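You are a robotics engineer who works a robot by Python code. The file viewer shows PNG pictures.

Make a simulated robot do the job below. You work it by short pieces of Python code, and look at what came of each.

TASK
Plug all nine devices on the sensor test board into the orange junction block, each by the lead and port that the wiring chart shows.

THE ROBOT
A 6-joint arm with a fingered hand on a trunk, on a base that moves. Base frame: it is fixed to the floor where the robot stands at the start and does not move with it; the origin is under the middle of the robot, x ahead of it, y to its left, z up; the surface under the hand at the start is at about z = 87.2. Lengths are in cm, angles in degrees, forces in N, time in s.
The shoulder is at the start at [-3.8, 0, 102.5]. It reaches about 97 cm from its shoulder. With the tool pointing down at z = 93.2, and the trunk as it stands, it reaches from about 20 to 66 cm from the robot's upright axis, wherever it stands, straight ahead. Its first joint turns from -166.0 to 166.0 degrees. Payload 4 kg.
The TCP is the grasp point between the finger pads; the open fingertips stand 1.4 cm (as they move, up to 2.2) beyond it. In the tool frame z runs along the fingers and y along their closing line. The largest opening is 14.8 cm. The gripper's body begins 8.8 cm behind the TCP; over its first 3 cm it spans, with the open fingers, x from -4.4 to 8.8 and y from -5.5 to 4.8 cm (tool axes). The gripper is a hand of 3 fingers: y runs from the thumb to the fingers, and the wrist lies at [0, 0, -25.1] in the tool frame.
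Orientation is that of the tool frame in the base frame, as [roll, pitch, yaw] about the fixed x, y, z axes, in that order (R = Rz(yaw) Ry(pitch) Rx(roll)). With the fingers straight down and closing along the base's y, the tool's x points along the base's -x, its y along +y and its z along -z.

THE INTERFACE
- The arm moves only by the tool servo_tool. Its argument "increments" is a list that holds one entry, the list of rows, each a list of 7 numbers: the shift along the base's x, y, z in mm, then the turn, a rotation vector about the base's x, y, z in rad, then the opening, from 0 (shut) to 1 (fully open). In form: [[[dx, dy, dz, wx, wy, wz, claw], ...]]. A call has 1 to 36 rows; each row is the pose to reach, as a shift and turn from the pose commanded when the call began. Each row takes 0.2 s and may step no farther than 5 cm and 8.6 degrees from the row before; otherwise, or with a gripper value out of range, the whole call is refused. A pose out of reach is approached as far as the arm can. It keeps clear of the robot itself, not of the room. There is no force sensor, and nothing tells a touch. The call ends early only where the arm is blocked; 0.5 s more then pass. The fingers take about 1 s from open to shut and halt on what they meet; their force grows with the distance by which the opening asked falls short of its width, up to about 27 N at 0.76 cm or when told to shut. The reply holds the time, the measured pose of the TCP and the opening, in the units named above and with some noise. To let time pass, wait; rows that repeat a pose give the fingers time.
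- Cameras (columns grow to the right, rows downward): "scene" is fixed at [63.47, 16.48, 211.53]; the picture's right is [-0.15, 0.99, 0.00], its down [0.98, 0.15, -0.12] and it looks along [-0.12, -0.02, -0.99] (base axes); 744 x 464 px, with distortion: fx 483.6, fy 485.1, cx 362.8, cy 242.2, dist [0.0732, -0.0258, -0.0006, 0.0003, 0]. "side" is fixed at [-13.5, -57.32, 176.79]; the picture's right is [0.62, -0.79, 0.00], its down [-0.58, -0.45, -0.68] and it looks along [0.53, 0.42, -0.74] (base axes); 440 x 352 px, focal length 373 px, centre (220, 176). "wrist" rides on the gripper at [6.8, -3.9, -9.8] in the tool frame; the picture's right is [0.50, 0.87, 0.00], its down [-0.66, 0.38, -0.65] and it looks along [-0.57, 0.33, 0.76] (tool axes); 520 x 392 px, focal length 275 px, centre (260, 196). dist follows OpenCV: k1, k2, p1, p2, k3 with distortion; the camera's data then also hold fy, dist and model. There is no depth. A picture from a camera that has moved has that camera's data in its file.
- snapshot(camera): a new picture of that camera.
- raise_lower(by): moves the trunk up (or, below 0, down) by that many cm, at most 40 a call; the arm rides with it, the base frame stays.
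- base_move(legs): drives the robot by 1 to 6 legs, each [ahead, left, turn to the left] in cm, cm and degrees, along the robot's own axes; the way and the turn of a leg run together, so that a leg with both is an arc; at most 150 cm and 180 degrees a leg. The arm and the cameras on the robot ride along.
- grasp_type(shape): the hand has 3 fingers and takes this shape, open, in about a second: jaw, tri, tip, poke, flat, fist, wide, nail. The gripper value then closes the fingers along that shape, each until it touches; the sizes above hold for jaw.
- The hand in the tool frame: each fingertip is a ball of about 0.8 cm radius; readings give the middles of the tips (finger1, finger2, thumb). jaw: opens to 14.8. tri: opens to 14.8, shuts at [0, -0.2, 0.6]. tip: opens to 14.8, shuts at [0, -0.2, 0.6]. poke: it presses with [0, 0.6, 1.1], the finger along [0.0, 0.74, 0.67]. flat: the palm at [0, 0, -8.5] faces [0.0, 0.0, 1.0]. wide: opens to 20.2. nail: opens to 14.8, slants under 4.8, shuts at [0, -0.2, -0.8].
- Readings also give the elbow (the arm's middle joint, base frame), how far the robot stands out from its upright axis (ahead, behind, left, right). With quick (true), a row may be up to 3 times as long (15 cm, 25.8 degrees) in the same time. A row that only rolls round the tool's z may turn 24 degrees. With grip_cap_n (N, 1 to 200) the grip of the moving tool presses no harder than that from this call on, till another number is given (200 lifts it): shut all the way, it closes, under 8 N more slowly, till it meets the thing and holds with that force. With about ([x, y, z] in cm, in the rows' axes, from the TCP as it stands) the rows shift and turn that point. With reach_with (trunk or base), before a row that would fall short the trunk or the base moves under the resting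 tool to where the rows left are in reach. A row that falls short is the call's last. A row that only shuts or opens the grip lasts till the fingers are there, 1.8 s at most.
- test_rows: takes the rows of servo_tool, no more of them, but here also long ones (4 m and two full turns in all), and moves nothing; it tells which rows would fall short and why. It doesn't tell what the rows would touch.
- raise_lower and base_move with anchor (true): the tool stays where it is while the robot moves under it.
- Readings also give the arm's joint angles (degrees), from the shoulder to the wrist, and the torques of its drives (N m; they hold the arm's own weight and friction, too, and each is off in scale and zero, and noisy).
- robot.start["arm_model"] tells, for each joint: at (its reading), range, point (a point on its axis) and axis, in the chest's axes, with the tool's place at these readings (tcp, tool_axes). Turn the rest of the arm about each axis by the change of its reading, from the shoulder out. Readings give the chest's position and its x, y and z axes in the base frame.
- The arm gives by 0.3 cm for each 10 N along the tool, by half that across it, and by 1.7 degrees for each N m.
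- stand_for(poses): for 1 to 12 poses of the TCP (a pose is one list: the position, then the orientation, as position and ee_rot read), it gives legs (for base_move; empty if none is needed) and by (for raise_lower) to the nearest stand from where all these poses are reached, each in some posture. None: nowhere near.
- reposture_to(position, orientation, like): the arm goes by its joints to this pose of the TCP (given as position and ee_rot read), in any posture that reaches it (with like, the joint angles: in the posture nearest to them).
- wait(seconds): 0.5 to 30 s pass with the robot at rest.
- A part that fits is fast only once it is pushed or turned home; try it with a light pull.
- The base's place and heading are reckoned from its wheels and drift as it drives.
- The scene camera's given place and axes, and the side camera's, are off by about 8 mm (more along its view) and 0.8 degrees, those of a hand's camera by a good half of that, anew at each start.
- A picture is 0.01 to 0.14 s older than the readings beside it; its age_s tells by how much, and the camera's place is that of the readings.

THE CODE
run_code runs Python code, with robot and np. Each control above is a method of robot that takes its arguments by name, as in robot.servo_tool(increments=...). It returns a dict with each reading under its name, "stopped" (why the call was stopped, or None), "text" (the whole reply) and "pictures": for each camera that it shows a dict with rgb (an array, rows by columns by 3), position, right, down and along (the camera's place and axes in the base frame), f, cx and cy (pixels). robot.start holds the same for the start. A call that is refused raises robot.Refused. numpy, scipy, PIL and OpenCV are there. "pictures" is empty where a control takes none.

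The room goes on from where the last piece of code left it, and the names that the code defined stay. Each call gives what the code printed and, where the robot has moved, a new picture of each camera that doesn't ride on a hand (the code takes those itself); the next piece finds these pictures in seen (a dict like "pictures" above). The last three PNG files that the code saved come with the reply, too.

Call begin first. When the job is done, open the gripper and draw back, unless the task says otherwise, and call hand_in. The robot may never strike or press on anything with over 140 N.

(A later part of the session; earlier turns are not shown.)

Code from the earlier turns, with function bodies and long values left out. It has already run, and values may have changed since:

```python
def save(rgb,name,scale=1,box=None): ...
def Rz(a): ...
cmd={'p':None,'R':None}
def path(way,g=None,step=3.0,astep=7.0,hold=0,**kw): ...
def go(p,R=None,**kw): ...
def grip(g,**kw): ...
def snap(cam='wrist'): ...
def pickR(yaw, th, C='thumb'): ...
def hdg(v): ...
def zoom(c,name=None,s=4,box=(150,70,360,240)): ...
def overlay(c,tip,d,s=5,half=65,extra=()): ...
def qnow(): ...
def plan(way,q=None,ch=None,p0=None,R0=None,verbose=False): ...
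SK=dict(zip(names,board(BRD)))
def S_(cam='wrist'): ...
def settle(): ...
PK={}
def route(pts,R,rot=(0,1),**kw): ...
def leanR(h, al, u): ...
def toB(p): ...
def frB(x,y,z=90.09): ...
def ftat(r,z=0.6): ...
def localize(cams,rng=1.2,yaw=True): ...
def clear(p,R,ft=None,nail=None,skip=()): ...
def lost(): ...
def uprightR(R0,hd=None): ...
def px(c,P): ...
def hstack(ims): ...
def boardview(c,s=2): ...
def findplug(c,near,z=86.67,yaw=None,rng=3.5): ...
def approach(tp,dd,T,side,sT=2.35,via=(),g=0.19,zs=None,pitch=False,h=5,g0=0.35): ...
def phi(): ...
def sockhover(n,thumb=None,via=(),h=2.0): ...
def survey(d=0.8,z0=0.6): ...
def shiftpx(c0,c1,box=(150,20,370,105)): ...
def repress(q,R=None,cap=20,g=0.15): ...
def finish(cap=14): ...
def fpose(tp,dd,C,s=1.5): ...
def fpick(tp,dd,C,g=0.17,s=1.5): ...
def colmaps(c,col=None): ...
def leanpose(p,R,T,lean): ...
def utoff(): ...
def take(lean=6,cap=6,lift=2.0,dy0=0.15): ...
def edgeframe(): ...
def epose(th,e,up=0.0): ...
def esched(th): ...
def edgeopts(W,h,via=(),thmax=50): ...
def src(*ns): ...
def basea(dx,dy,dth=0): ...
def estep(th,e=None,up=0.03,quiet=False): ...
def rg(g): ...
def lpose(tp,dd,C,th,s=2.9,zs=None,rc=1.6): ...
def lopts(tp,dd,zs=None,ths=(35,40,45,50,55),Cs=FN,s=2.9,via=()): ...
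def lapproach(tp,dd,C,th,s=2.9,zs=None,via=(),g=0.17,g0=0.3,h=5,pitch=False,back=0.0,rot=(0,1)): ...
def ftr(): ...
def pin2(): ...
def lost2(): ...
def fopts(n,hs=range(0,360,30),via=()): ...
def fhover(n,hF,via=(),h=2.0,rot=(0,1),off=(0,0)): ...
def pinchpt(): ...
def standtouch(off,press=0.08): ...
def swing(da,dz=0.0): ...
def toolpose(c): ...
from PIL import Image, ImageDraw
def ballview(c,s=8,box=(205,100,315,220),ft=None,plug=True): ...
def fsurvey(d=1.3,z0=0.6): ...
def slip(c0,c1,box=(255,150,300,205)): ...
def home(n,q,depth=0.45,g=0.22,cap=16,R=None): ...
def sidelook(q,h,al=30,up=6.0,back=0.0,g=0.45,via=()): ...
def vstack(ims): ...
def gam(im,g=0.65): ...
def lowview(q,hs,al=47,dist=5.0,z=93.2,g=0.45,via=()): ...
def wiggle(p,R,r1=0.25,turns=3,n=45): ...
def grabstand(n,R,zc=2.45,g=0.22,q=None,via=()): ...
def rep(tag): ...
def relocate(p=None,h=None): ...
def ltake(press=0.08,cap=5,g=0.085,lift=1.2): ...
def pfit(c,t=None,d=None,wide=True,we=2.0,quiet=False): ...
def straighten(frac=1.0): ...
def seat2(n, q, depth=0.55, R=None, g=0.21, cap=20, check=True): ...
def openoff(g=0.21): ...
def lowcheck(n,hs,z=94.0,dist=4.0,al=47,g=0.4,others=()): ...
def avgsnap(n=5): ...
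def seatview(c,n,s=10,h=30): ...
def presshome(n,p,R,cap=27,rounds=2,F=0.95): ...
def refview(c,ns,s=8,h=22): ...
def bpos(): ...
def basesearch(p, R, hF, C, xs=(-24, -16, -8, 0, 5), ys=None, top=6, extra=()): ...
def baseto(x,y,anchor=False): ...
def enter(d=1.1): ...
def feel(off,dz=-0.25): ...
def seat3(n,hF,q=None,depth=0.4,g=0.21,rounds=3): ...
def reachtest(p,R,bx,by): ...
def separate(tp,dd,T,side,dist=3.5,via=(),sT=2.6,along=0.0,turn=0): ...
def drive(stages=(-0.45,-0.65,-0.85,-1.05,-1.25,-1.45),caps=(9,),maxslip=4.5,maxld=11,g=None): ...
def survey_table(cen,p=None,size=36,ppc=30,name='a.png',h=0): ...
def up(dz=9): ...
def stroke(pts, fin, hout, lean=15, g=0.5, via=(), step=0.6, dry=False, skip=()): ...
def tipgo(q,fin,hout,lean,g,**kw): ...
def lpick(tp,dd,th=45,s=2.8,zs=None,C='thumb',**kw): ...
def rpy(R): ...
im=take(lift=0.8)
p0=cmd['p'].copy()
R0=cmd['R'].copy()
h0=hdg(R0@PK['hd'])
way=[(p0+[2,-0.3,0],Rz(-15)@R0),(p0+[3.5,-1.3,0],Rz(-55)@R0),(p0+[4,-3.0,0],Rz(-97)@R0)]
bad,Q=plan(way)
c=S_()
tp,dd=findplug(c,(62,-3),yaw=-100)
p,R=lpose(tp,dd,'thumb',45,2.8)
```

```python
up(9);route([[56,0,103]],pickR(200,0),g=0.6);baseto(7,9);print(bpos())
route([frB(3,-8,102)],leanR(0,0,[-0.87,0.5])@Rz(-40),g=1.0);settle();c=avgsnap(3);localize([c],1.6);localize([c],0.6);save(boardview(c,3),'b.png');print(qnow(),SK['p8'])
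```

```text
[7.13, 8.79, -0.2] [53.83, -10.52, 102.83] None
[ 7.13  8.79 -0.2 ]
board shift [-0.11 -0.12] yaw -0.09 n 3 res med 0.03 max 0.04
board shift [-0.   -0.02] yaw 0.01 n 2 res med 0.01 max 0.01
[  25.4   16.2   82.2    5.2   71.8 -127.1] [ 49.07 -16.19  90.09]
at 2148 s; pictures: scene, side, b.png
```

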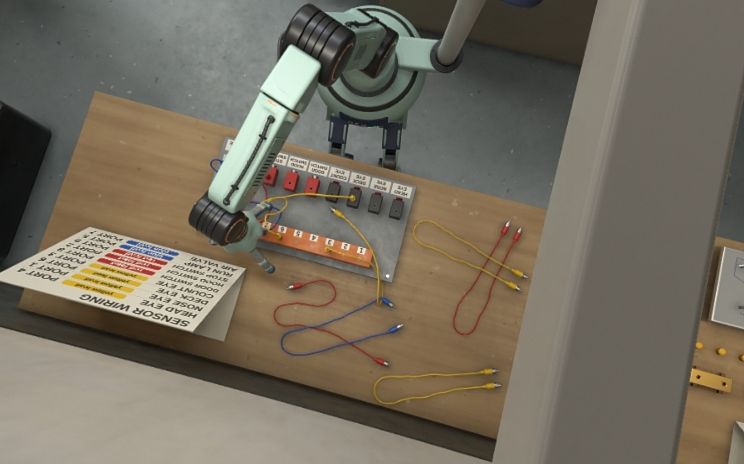

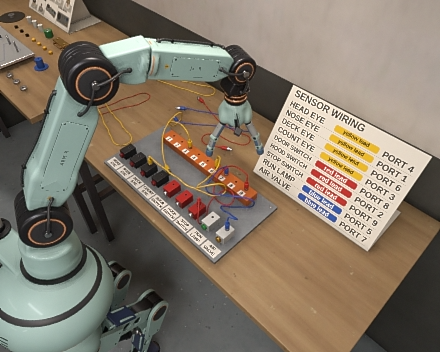

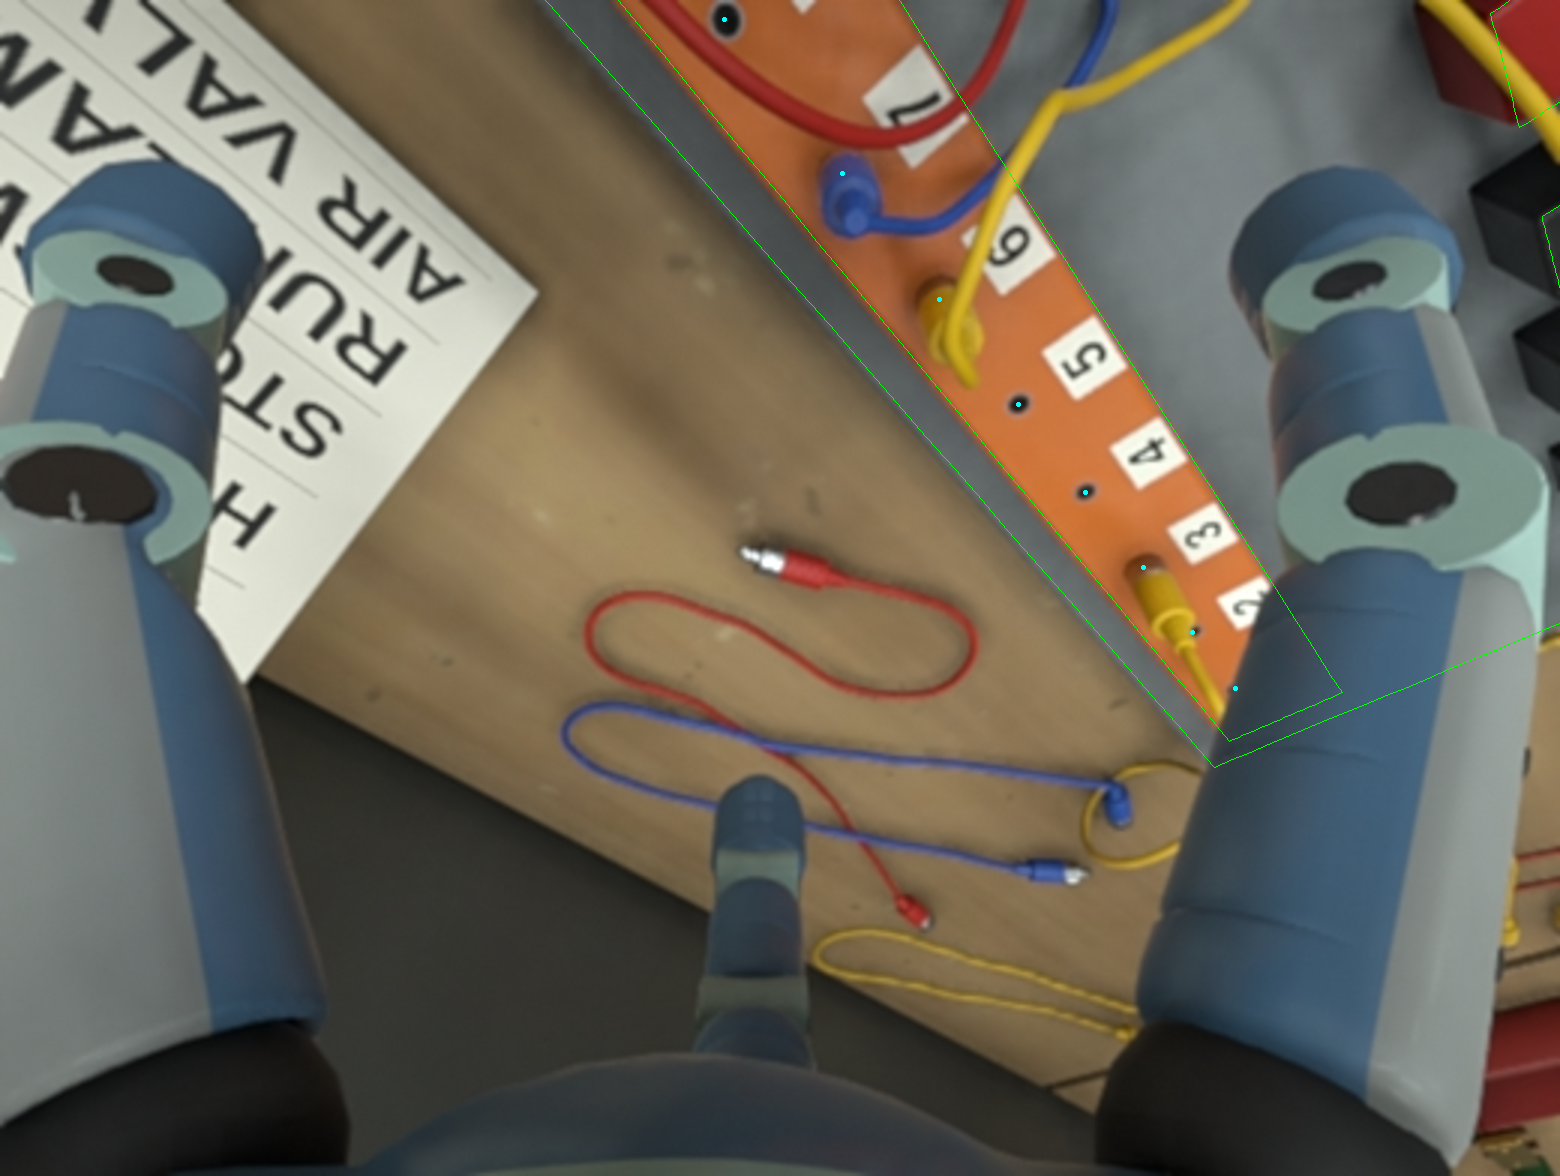

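```python
cA=c
route([frB(-1,-13.5,103)],leanR(0,0,[-0.87,0.5])@Rz(-60),g=0.7);settle();cB=avgsnap(3)
print(clear(cmd['p'],cmd['R']),cB['position'],qnow())
route([frB(-1,-13.5,103)],leanR(0,0,[-0.87,0.5])@Rz(60),g=0.7);settle();cC=avgsnap(3);print(clear(cmd['p'],cmd['R']),cC['position'],qnow())
save(boardview(cB,3),'a.png');save(boardview(cC,3),'b.png');save(zoom(snap('side'),s=8,box=(170,140,290,250)),'c.png')
```

```text
(8.02, 'plug p7', 7) [ 43.44 -23.61 113.23] [  33.3   13.    86.4    6.3   71.7 -155.4]
(8.05, 'plug p7', 0) [ 44.11 -10.07 113.26] [ 33.3  13.1  86.2   6.   71.7 -35.3]
at 2156 s; pictures: scene, side, a.png, b.png, c.png
```

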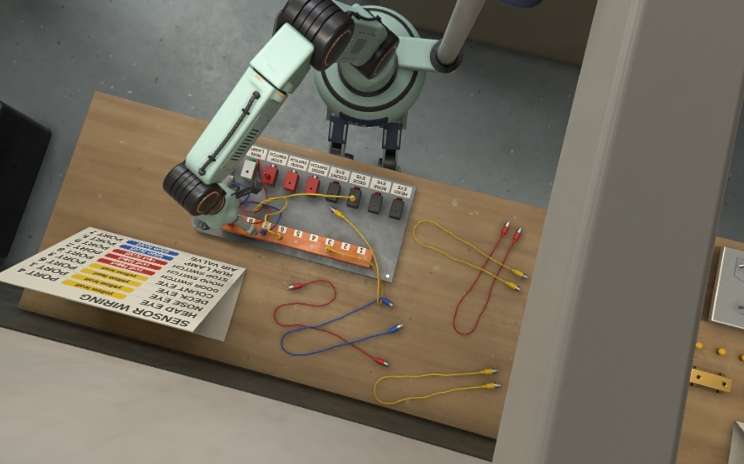

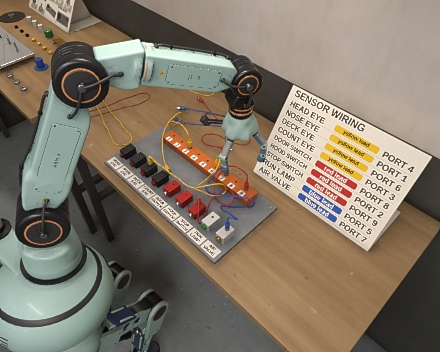

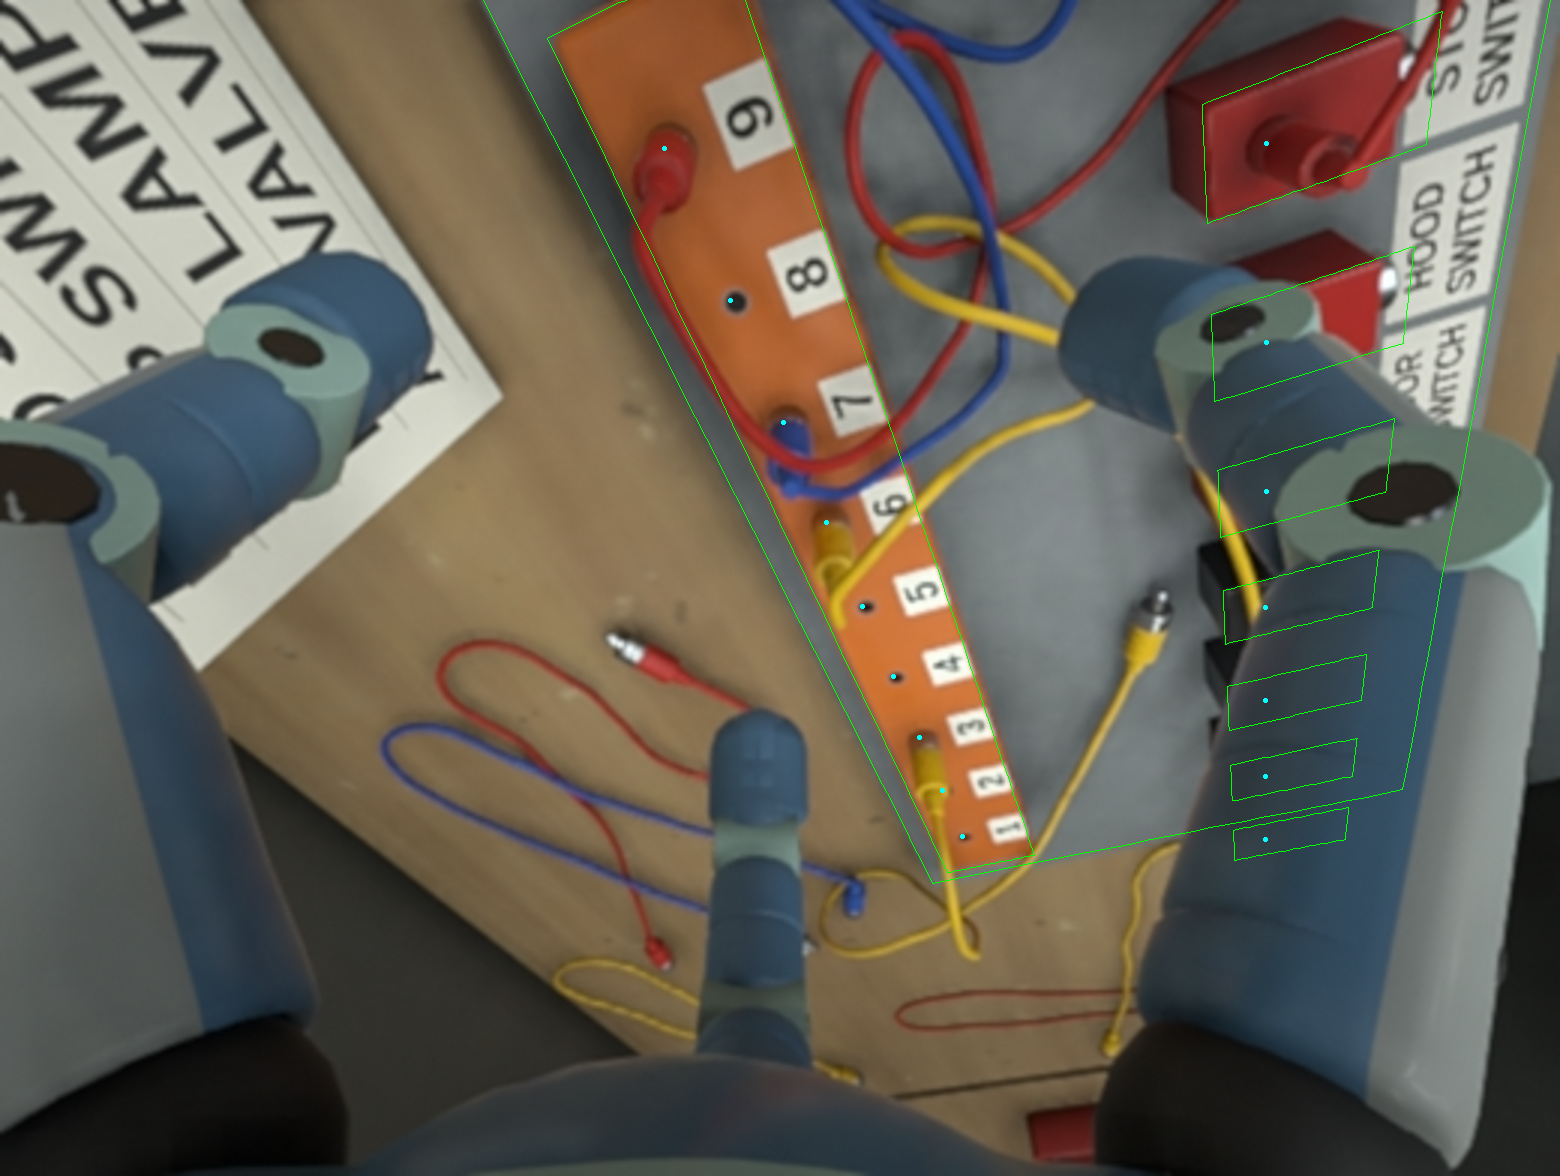

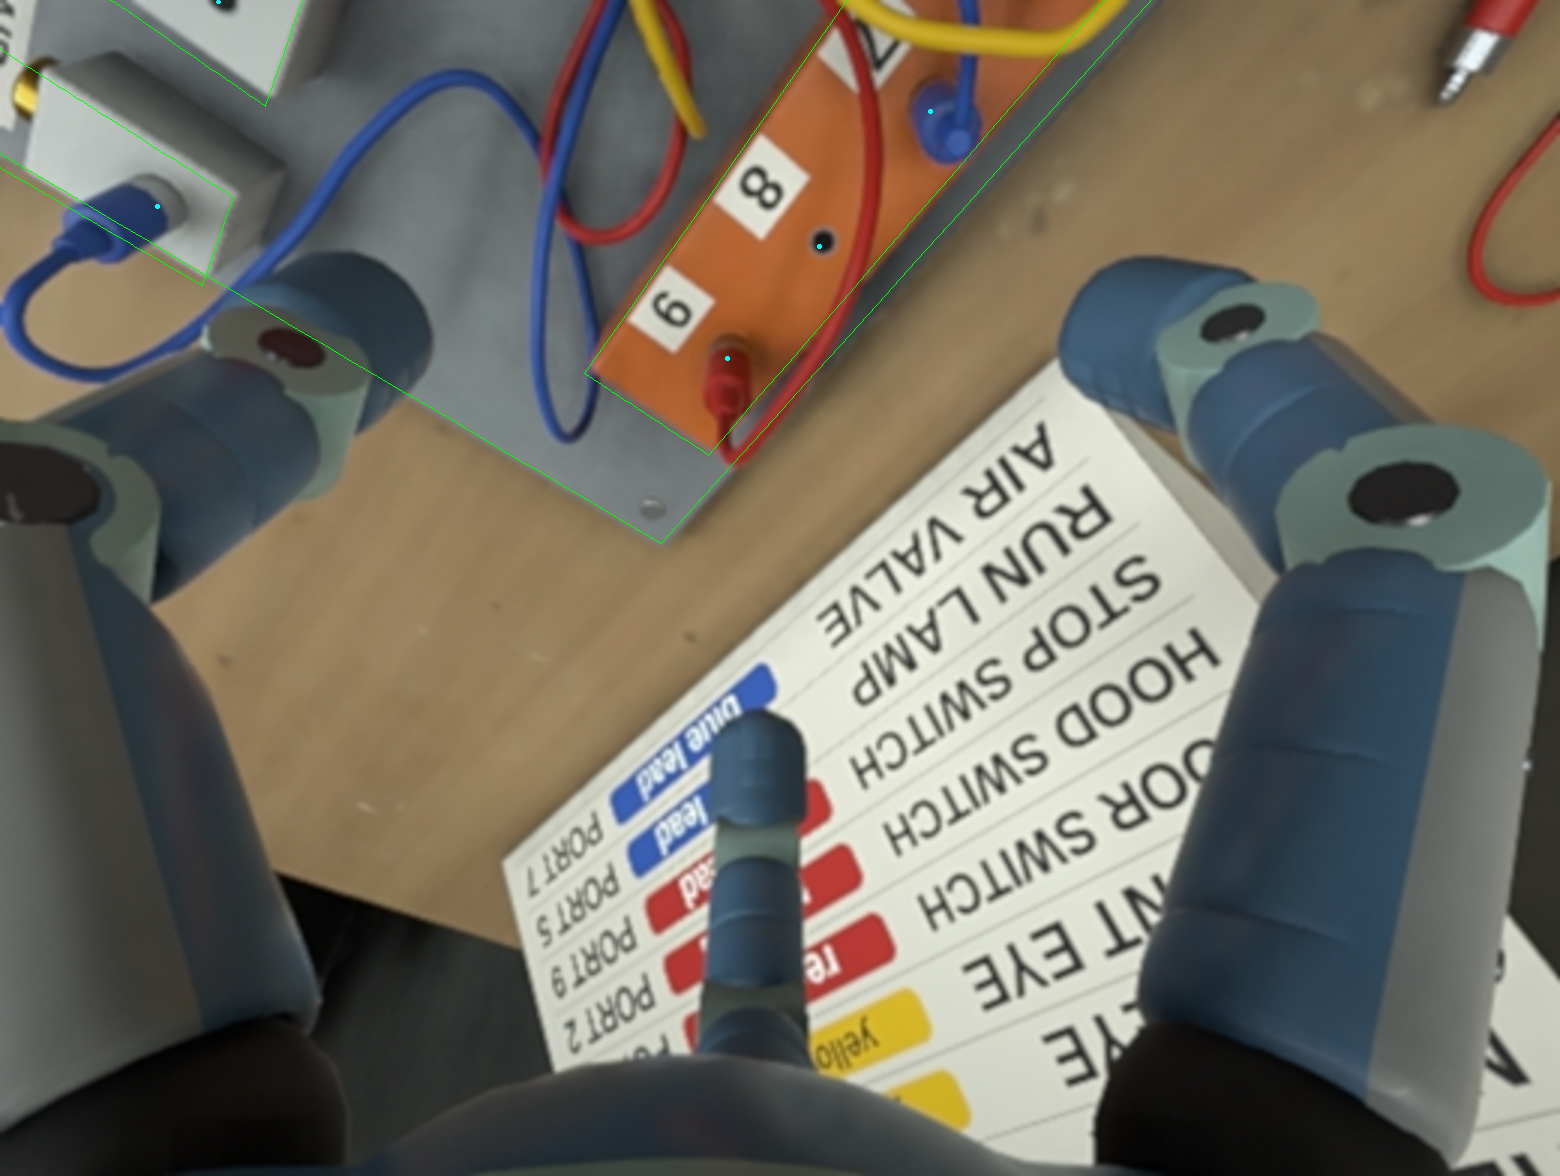

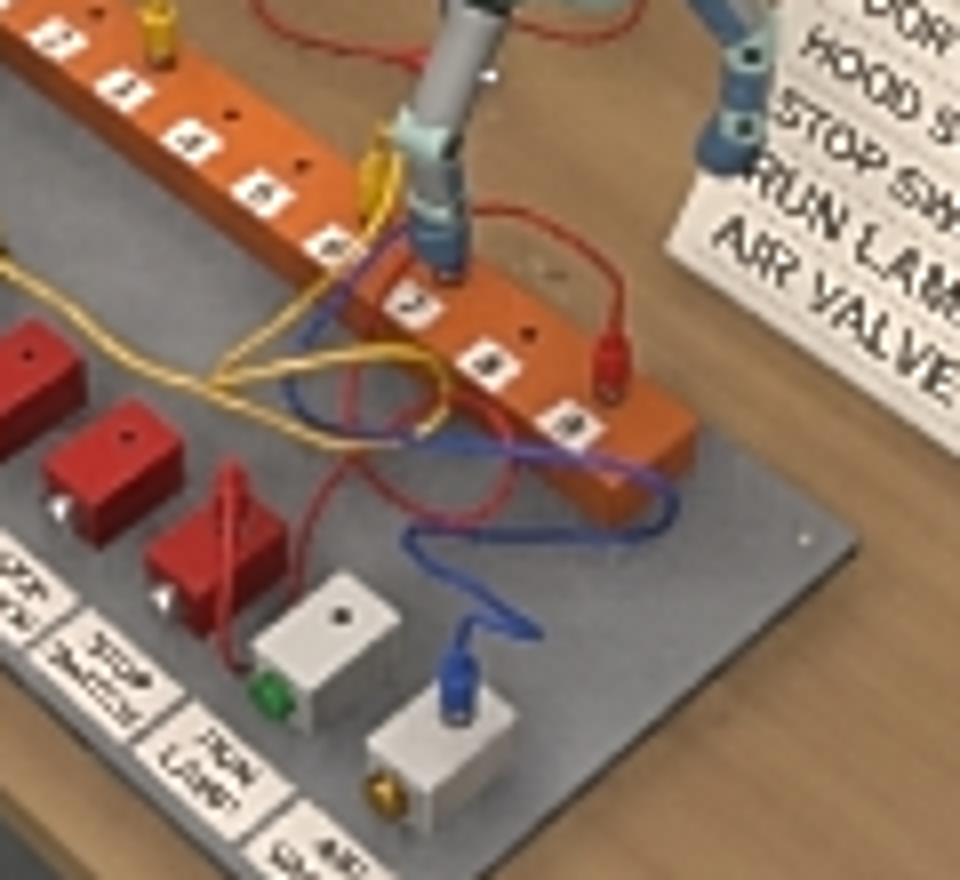

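```python
def rayw(c,u,s=3):
    u=np.array(u,float)/s-0.5;d=np.array(c['along'])+np.array(c['right'])*(u[0]-c['cx'])/c['f']+np.array(c['down'])*(u[1]-c['cy'])/c['f'];return d/np.linalg.norm(d)
def tri(c1,P1,c2,P2,s=3):
    P2=np.array(P2,float);t=np.linspace(0,len(P2)-1,400);D=np.c_[np.interp(t,range(len(P2)),P2[:,0]),np.interp(t,range(len(P2)),P2[:,1])];out=[]
    for u in P1:
        d=rayw(c1,u,s);zs=np.arange(86,102,0.05);Q=c1['position']+d*((zs-c1['position'][2])/d[2])[:,None]
        U=(np.array([px(c2,q) for q in Q])+0.5)*s;e=np.linalg.norm(U[:,None]-D[None],axis=2).min(1);i=e.argmin();out.append(Q[i]);print(u,toB(Q[i]),round(e[i],1))
    return np.array(out)
A=tri(cB,[(655,205),(637,255),(660,310),(700,380),(740,430),(790,462),(830,465),(880,440),(925,390)],cC,[(725,420),(735,462),(790,400),(835,330),(865,240),(875,160),(868,80),(835,10)]);print(toB(SK['p8']),toB(SK['p9']),toB(SK['p7']))
```

```text
(655, 205) [ -0.09 -16.56  94.1 ] 1.9
(637, 255) [  2.29 -14.31  88.6 ] 0.2
(660, 310) [  0.62 -14.69  94.95] 0.6
(700, 380) [ -0.12 -13.78  97.2 ] 2.5
(740, 430) [ -1.17 -13.89 100.1 ] 0.2
(790, 462) [ -0.91 -10.46  95.95] 0.3
(830, 465) [-1.62 -9.31 94.8 ] 0.7
(880, 440) [-2.9  -8.43 92.95] 0.8
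(925, 390) [-4.47 -8.58 91.35] 56.2
[ -0.   -12.6   90.09] [  0.   -16.8   90.09] [ 0.   -8.4  90.09]
at 2156 s; pictures: none, as the robot has not moved
```

```python
route([[60,-2,101]],pickR(-69,0),g=0.5);settle();c=S_();tp,dd=findplug(c,(62.2,-2.4),yaw=-69);lopts(tp,dd,ths=(45,),Cs=('thumb',),s=2.8)
im=lpick(tp,dd,th=45,s=2.8);save(im,'b.png');print(qnow())
```

```text
plug [62.84 -4.79 86.67] -69.7 0.78
thumb 45 (1.28, 'board', 5) (-0.0, 'table', 0) (-1, array([ -6.,  29.,  98., -65.,  51., -57.]), None)
5cm [62.92 -4.8  86.67] -69.0 -0.0 0.69
2.0 [62.82 -4.73 86.67] -68.8 -0.0 0.67 off [-0.11  0.07  0.  ] (1.21, 'board', 5)
0.7 [62.92 -4.87 86.67] -69.3 -0.0 0.74 off [ 0.13 -0.13  0.  ] (1.29, 'board', 5)
touch 0.28:-0.2 0.16:-0.0 0.04:-0.1 -0.08:1.9 pose z 0.16
zc 0.03 heights [0.9  0.93 2.82]
fit [-0.06 -1.39  2.52] s 2.86 off 0.14 skew -2 gap 2.59 F 1.50 phi 47 sc 0.62 [1.42 1.44 1.31]
fit [ 0.01 -1.39  2.55] s 2.87 off 0.17 skew -1 gap 2.59 F 1.53 phi 47 sc 0.64 [1.42 1.44 1.31]
[[1.3, 0.57, 0.42], [-1.29, 0.64, 0.52], [0.0, -1.31, 0.39]]
fit [ 0.03 -1.41  2.53] s 2.88 off 0.17 skew -0 gap 2.59 F 1.52 phi 48 sc 0.66 [1.42 1.44 1.31]
[[1.3, 0.57, 0.42], [-1.29, 0.64, 0.52], [0.0, -1.31, 0.39]] 1.85
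[ -6.   27.3  98.  -63.2  51.  -59.9]
at 2187 s; pictures: scene, side, b.png
```

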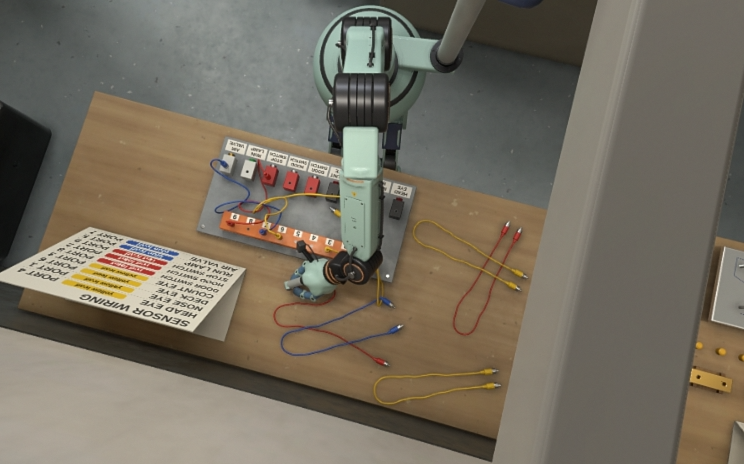

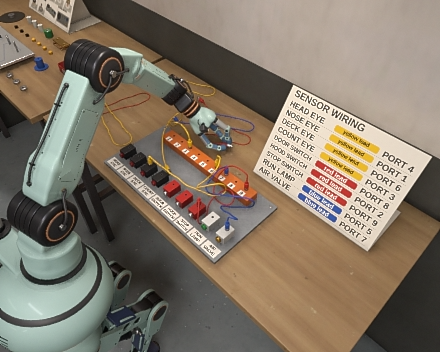

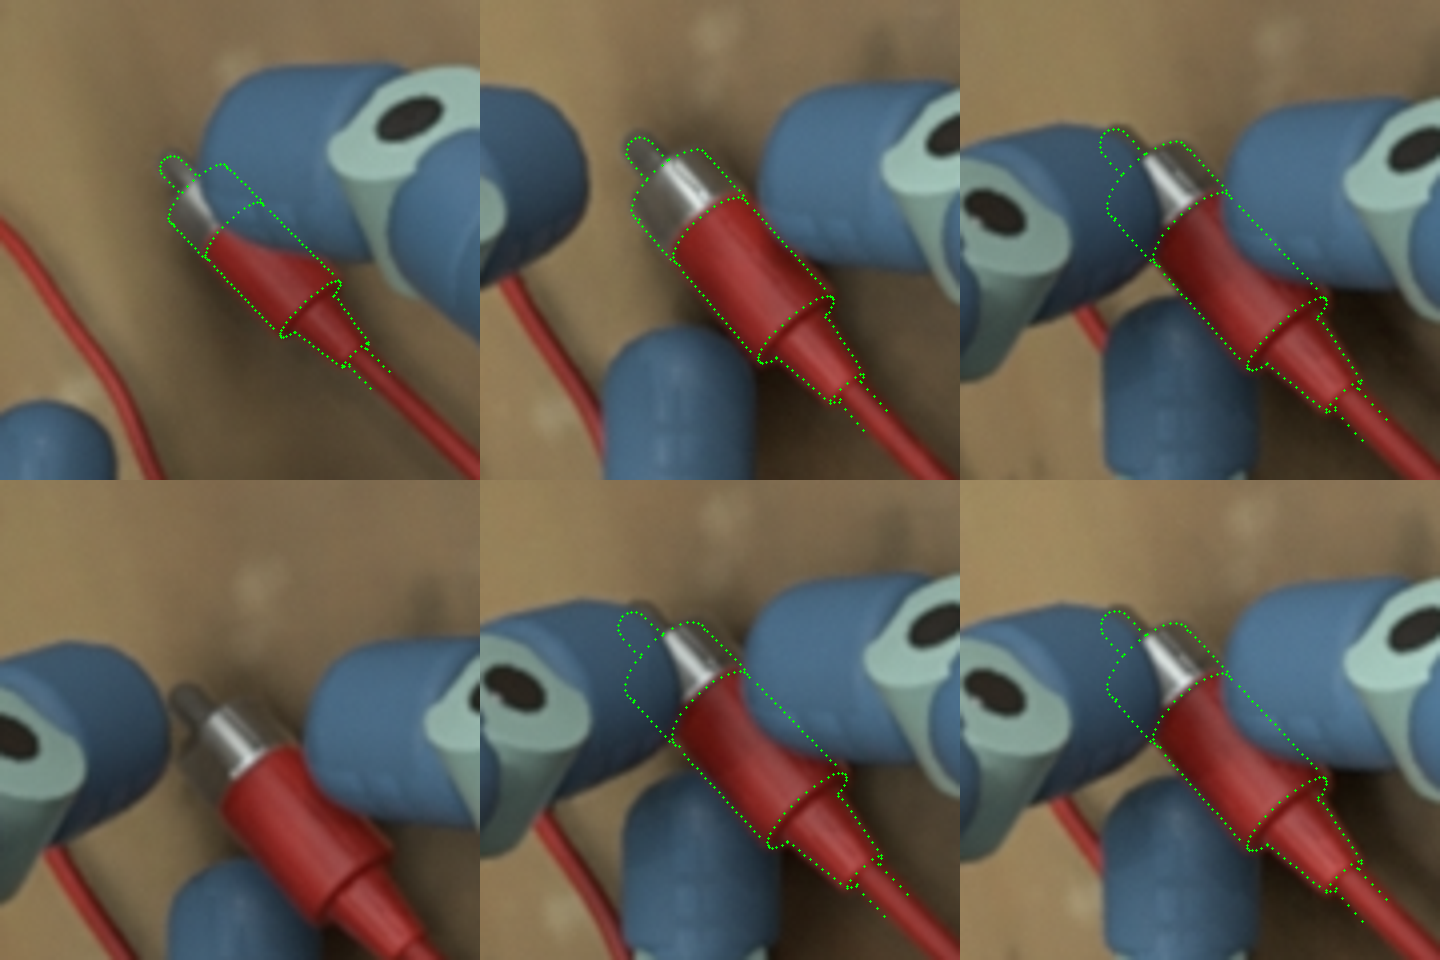

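```python
def carry(way,step=1.2,astep=5):
    bad,Q=plan(way);print(bad,Q[-1].round(),[clear(*w)[:2] for w in way])
    if bad: raise RuntimeError(bad)
    ims=[]
    for w in way:
        path([w],step=step,astep=astep);c=S_();im=pfit(c);ims.append(hstack([np.array(Image.fromarray(np.asarray(im)).resize((392,392))),c['rgb']]))
        if PK['hs']<0.45 or ftr().max()<1.1: print('LOST?');break
    return vstack(ims[-3:])
way=[([61,-3,94],pickR(-95,45)),([58,-7,99],pickR(-130,45)),([52,-13,102],pickR(-142,45)),([45.5,-18.5,103],pickR(-142,45))]
save(carry(way),'b.png');save(zoom(snap('scene'),s=3,box=(150,60,520,400)),'a.png')
```

```text
None [ 17.  26.  76. -33.  95. -51.] [(4.23, 'plug p3'), (7.02, 'plug p6'), (6.96, 'plug p7'), (7.93, 'plug p9')]
fit [ 0.01 -1.43  2.56] s 2.90 off 0.21 skew -0 gap 2.59 F 1.54 phi 48 sc 0.71 [1.42 1.44 1.31]
fit [-0.04 -1.43  2.55] s 2.90 off 0.20 skew -1 gap 2.64 F 1.52 phi 48 sc 0.69 [1.44 1.44 1.31]
fit [-0.06 -1.45  2.52] s 2.89 off 0.22 skew -2 gap 2.64 F 1.52 phi 49 sc 0.69 [1.44 1.44 1.31]
fit [ 0.04 -1.57  2.36] s 2.86 off 0.20 skew 0 gap 2.64 F 1.41 phi 53 sc 0.73 [1.44 1.44 1.31]
at 2203 s; pictures: scene, side, b.png, a.png
```

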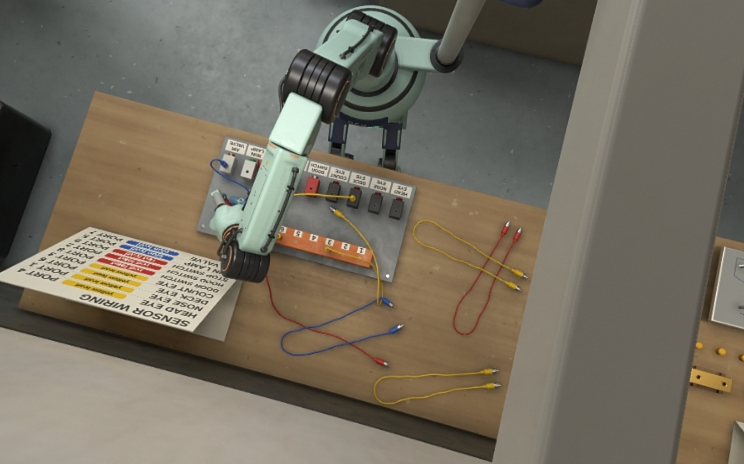

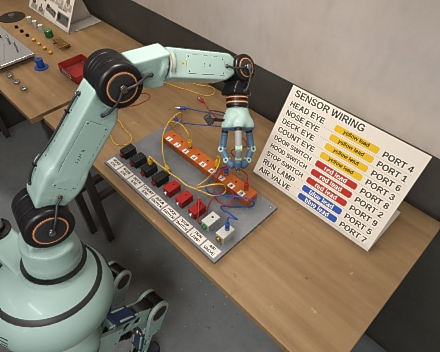

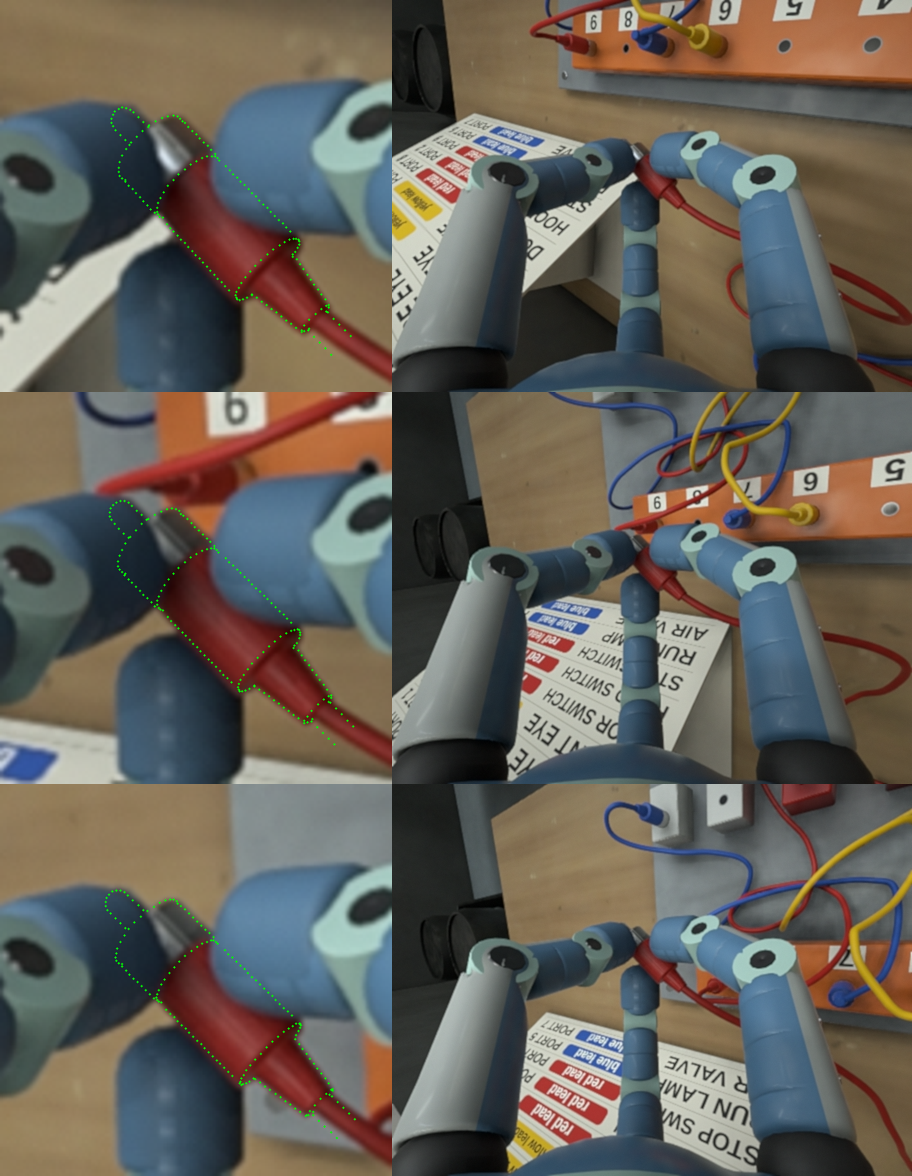

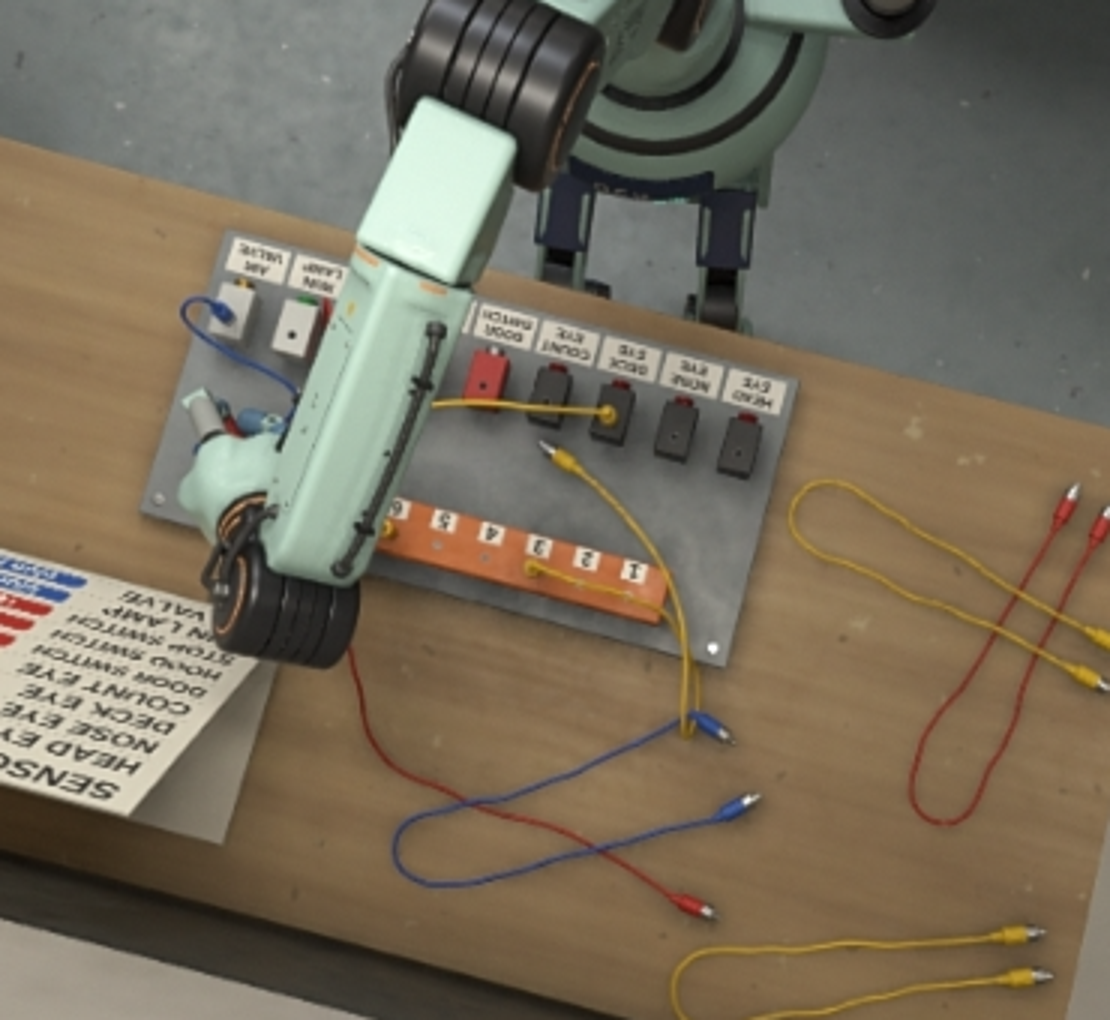

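```python
fopts('p8',range(170,260,15),via=[[52,-14.5,103]]);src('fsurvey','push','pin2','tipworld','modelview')
```

```text
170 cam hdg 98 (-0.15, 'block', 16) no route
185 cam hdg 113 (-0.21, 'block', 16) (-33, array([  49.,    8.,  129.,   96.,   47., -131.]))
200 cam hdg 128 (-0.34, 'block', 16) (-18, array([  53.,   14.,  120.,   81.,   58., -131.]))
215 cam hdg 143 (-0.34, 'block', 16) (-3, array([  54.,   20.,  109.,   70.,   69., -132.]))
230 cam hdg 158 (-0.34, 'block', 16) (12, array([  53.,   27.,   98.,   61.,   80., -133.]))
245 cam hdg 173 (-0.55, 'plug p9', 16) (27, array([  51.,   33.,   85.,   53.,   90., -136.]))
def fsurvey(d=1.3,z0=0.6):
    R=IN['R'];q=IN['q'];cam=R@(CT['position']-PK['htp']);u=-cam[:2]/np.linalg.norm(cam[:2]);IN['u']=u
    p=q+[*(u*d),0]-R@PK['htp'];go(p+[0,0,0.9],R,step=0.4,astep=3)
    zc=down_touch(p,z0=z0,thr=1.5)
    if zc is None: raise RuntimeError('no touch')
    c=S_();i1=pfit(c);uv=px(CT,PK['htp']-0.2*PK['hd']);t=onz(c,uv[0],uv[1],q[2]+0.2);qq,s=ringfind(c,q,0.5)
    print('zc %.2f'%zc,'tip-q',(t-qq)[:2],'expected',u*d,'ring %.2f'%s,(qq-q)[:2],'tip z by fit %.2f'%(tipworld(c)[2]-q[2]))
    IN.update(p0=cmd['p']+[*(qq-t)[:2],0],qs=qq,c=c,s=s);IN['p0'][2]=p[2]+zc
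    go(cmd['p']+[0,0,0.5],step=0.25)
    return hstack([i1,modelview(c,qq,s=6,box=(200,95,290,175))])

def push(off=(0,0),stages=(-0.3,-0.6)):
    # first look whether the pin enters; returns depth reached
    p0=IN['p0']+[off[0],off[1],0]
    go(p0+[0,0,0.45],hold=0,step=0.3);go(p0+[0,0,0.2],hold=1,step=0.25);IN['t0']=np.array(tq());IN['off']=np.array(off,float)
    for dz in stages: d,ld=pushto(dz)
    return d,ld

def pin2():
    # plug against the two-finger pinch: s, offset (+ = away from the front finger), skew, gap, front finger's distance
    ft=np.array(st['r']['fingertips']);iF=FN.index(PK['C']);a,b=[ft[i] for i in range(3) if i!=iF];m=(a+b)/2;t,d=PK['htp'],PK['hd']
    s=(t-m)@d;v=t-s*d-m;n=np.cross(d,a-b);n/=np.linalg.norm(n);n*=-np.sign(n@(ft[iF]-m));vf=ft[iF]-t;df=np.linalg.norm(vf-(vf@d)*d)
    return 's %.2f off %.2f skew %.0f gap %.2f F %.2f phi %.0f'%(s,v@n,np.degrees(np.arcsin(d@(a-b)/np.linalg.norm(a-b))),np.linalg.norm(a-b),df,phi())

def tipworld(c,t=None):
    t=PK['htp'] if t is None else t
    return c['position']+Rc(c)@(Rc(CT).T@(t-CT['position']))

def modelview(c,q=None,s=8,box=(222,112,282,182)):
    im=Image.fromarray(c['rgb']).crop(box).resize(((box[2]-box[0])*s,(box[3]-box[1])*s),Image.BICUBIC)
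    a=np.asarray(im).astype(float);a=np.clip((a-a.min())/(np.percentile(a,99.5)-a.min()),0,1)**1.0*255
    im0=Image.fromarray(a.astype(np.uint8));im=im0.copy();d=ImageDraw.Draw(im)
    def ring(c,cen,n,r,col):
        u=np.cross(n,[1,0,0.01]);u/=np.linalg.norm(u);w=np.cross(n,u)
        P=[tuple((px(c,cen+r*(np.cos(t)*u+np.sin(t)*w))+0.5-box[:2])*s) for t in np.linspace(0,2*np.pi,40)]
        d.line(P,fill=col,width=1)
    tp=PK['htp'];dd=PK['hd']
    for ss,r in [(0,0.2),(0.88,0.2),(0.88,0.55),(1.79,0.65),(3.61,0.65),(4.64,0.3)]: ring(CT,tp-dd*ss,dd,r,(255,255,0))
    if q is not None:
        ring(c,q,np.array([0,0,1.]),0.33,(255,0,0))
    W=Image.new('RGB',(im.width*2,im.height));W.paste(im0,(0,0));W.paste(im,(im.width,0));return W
at 2203 s; pictures: none, as the robot has not moved
```

```python
hF=208;R=uprightR(pickR(hF,0,'thumb'));pt=frB(2.0,-12.3,99.5)
way=[(np.array([52,-14.5,103.]),pickR(-147,30)),(np.array([51.5,-15,103.]),pickR(hF,-10)),(pt-R@PK['htp'],R)]
save(carry(way,step=1.2,astep=5),'b.png');save(zoom(snap('side'),s=8,box=(170,120,290,230)),'c.png')
```

```text
None [  53.   13.  109.   71.   66. -121.] [(8.1, 'plug p7'), (8.42, 'plug p7'), (6.27, 'plug p9')]
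fit [-0.   -1.61  2.31] s 2.87 off 0.19 skew -0 gap 2.64 F 1.37 phi 54 sc 0.69 [1.44 1.44 1.31]
fit [ 0.07 -1.64  2.26] s 2.85 off 0.24 skew 1 gap 2.64 F 1.37 phi 56 sc 0.78 [1.44 1.44 1.31]
fit [ 0.06 -1.67  2.37] s 2.89 off 0.46 skew -1 gap 2.61 F 1.49 phi 58 sc 0.69 [1.44 1.38 1.31]
at 2212 s; pictures: scene, side, b.png, c.png
```

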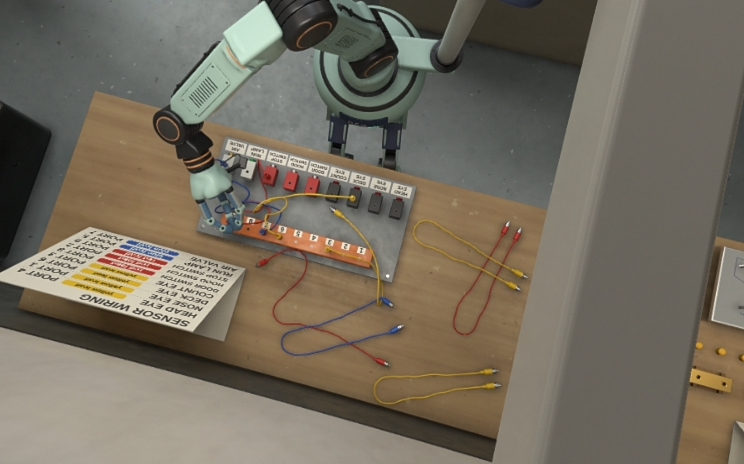

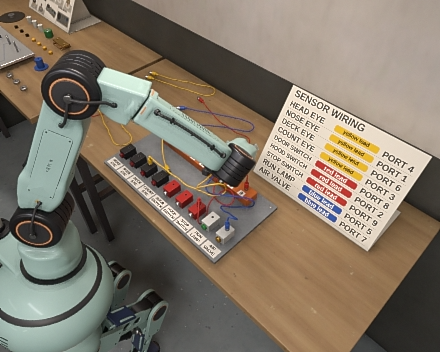

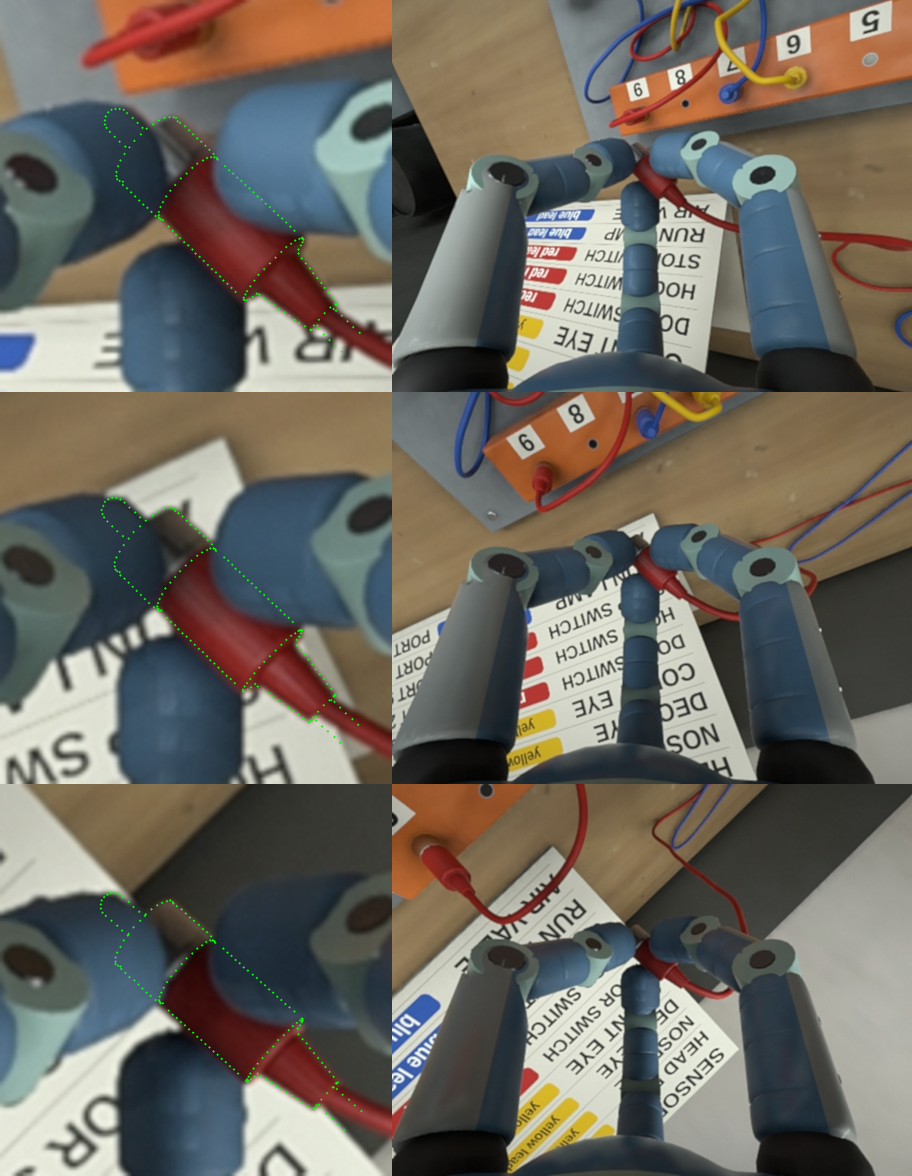

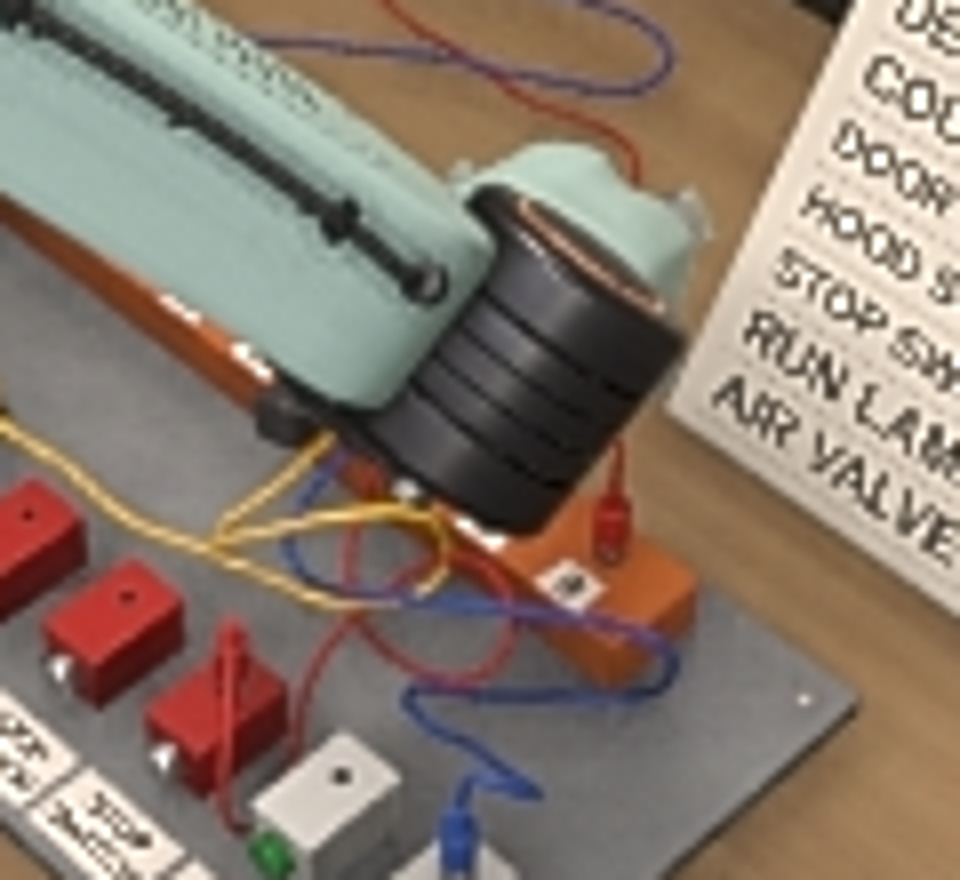

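```python
route([[55,-8,103]],pickR(215,0),g=0.6);go([57,-7,98]);settle();c=S_();localize([c],0.8)
tp,dd=findplug(c,(57,-9),rng=5);print(toB(tp),toB(tp-3.6*dd));save(hstack([overlay(c,tp,dd,s=4,half=60),boardview(c,2)]),'b.png')
lopts(tp,dd,ths=(40,45),s=2.8,Cs=('thumb',));save(zoom(snap('scene'),s=3,box=(150,60,520,400)),'a.png')
```

```text
too few 1
plug [ 58.55 -14.19  86.67] -61.2 0.54
[ 9.1  -9.25 86.67] [ 6.93 -6.38 86.67]
thumb 40 (-1.42, 'block', 5) (-1.15, 'block', 5) (84, array([  8.,  21., 111., -72.,  31., -65.]), None)
thumb 45 (-1.54, 'block', 5) (-1.28, 'block', 5) (84, array([  6.,  22., 113., -83.,  34., -52.]), None)
at 2216 s; pictures: scene, side, b.png, a.png
```

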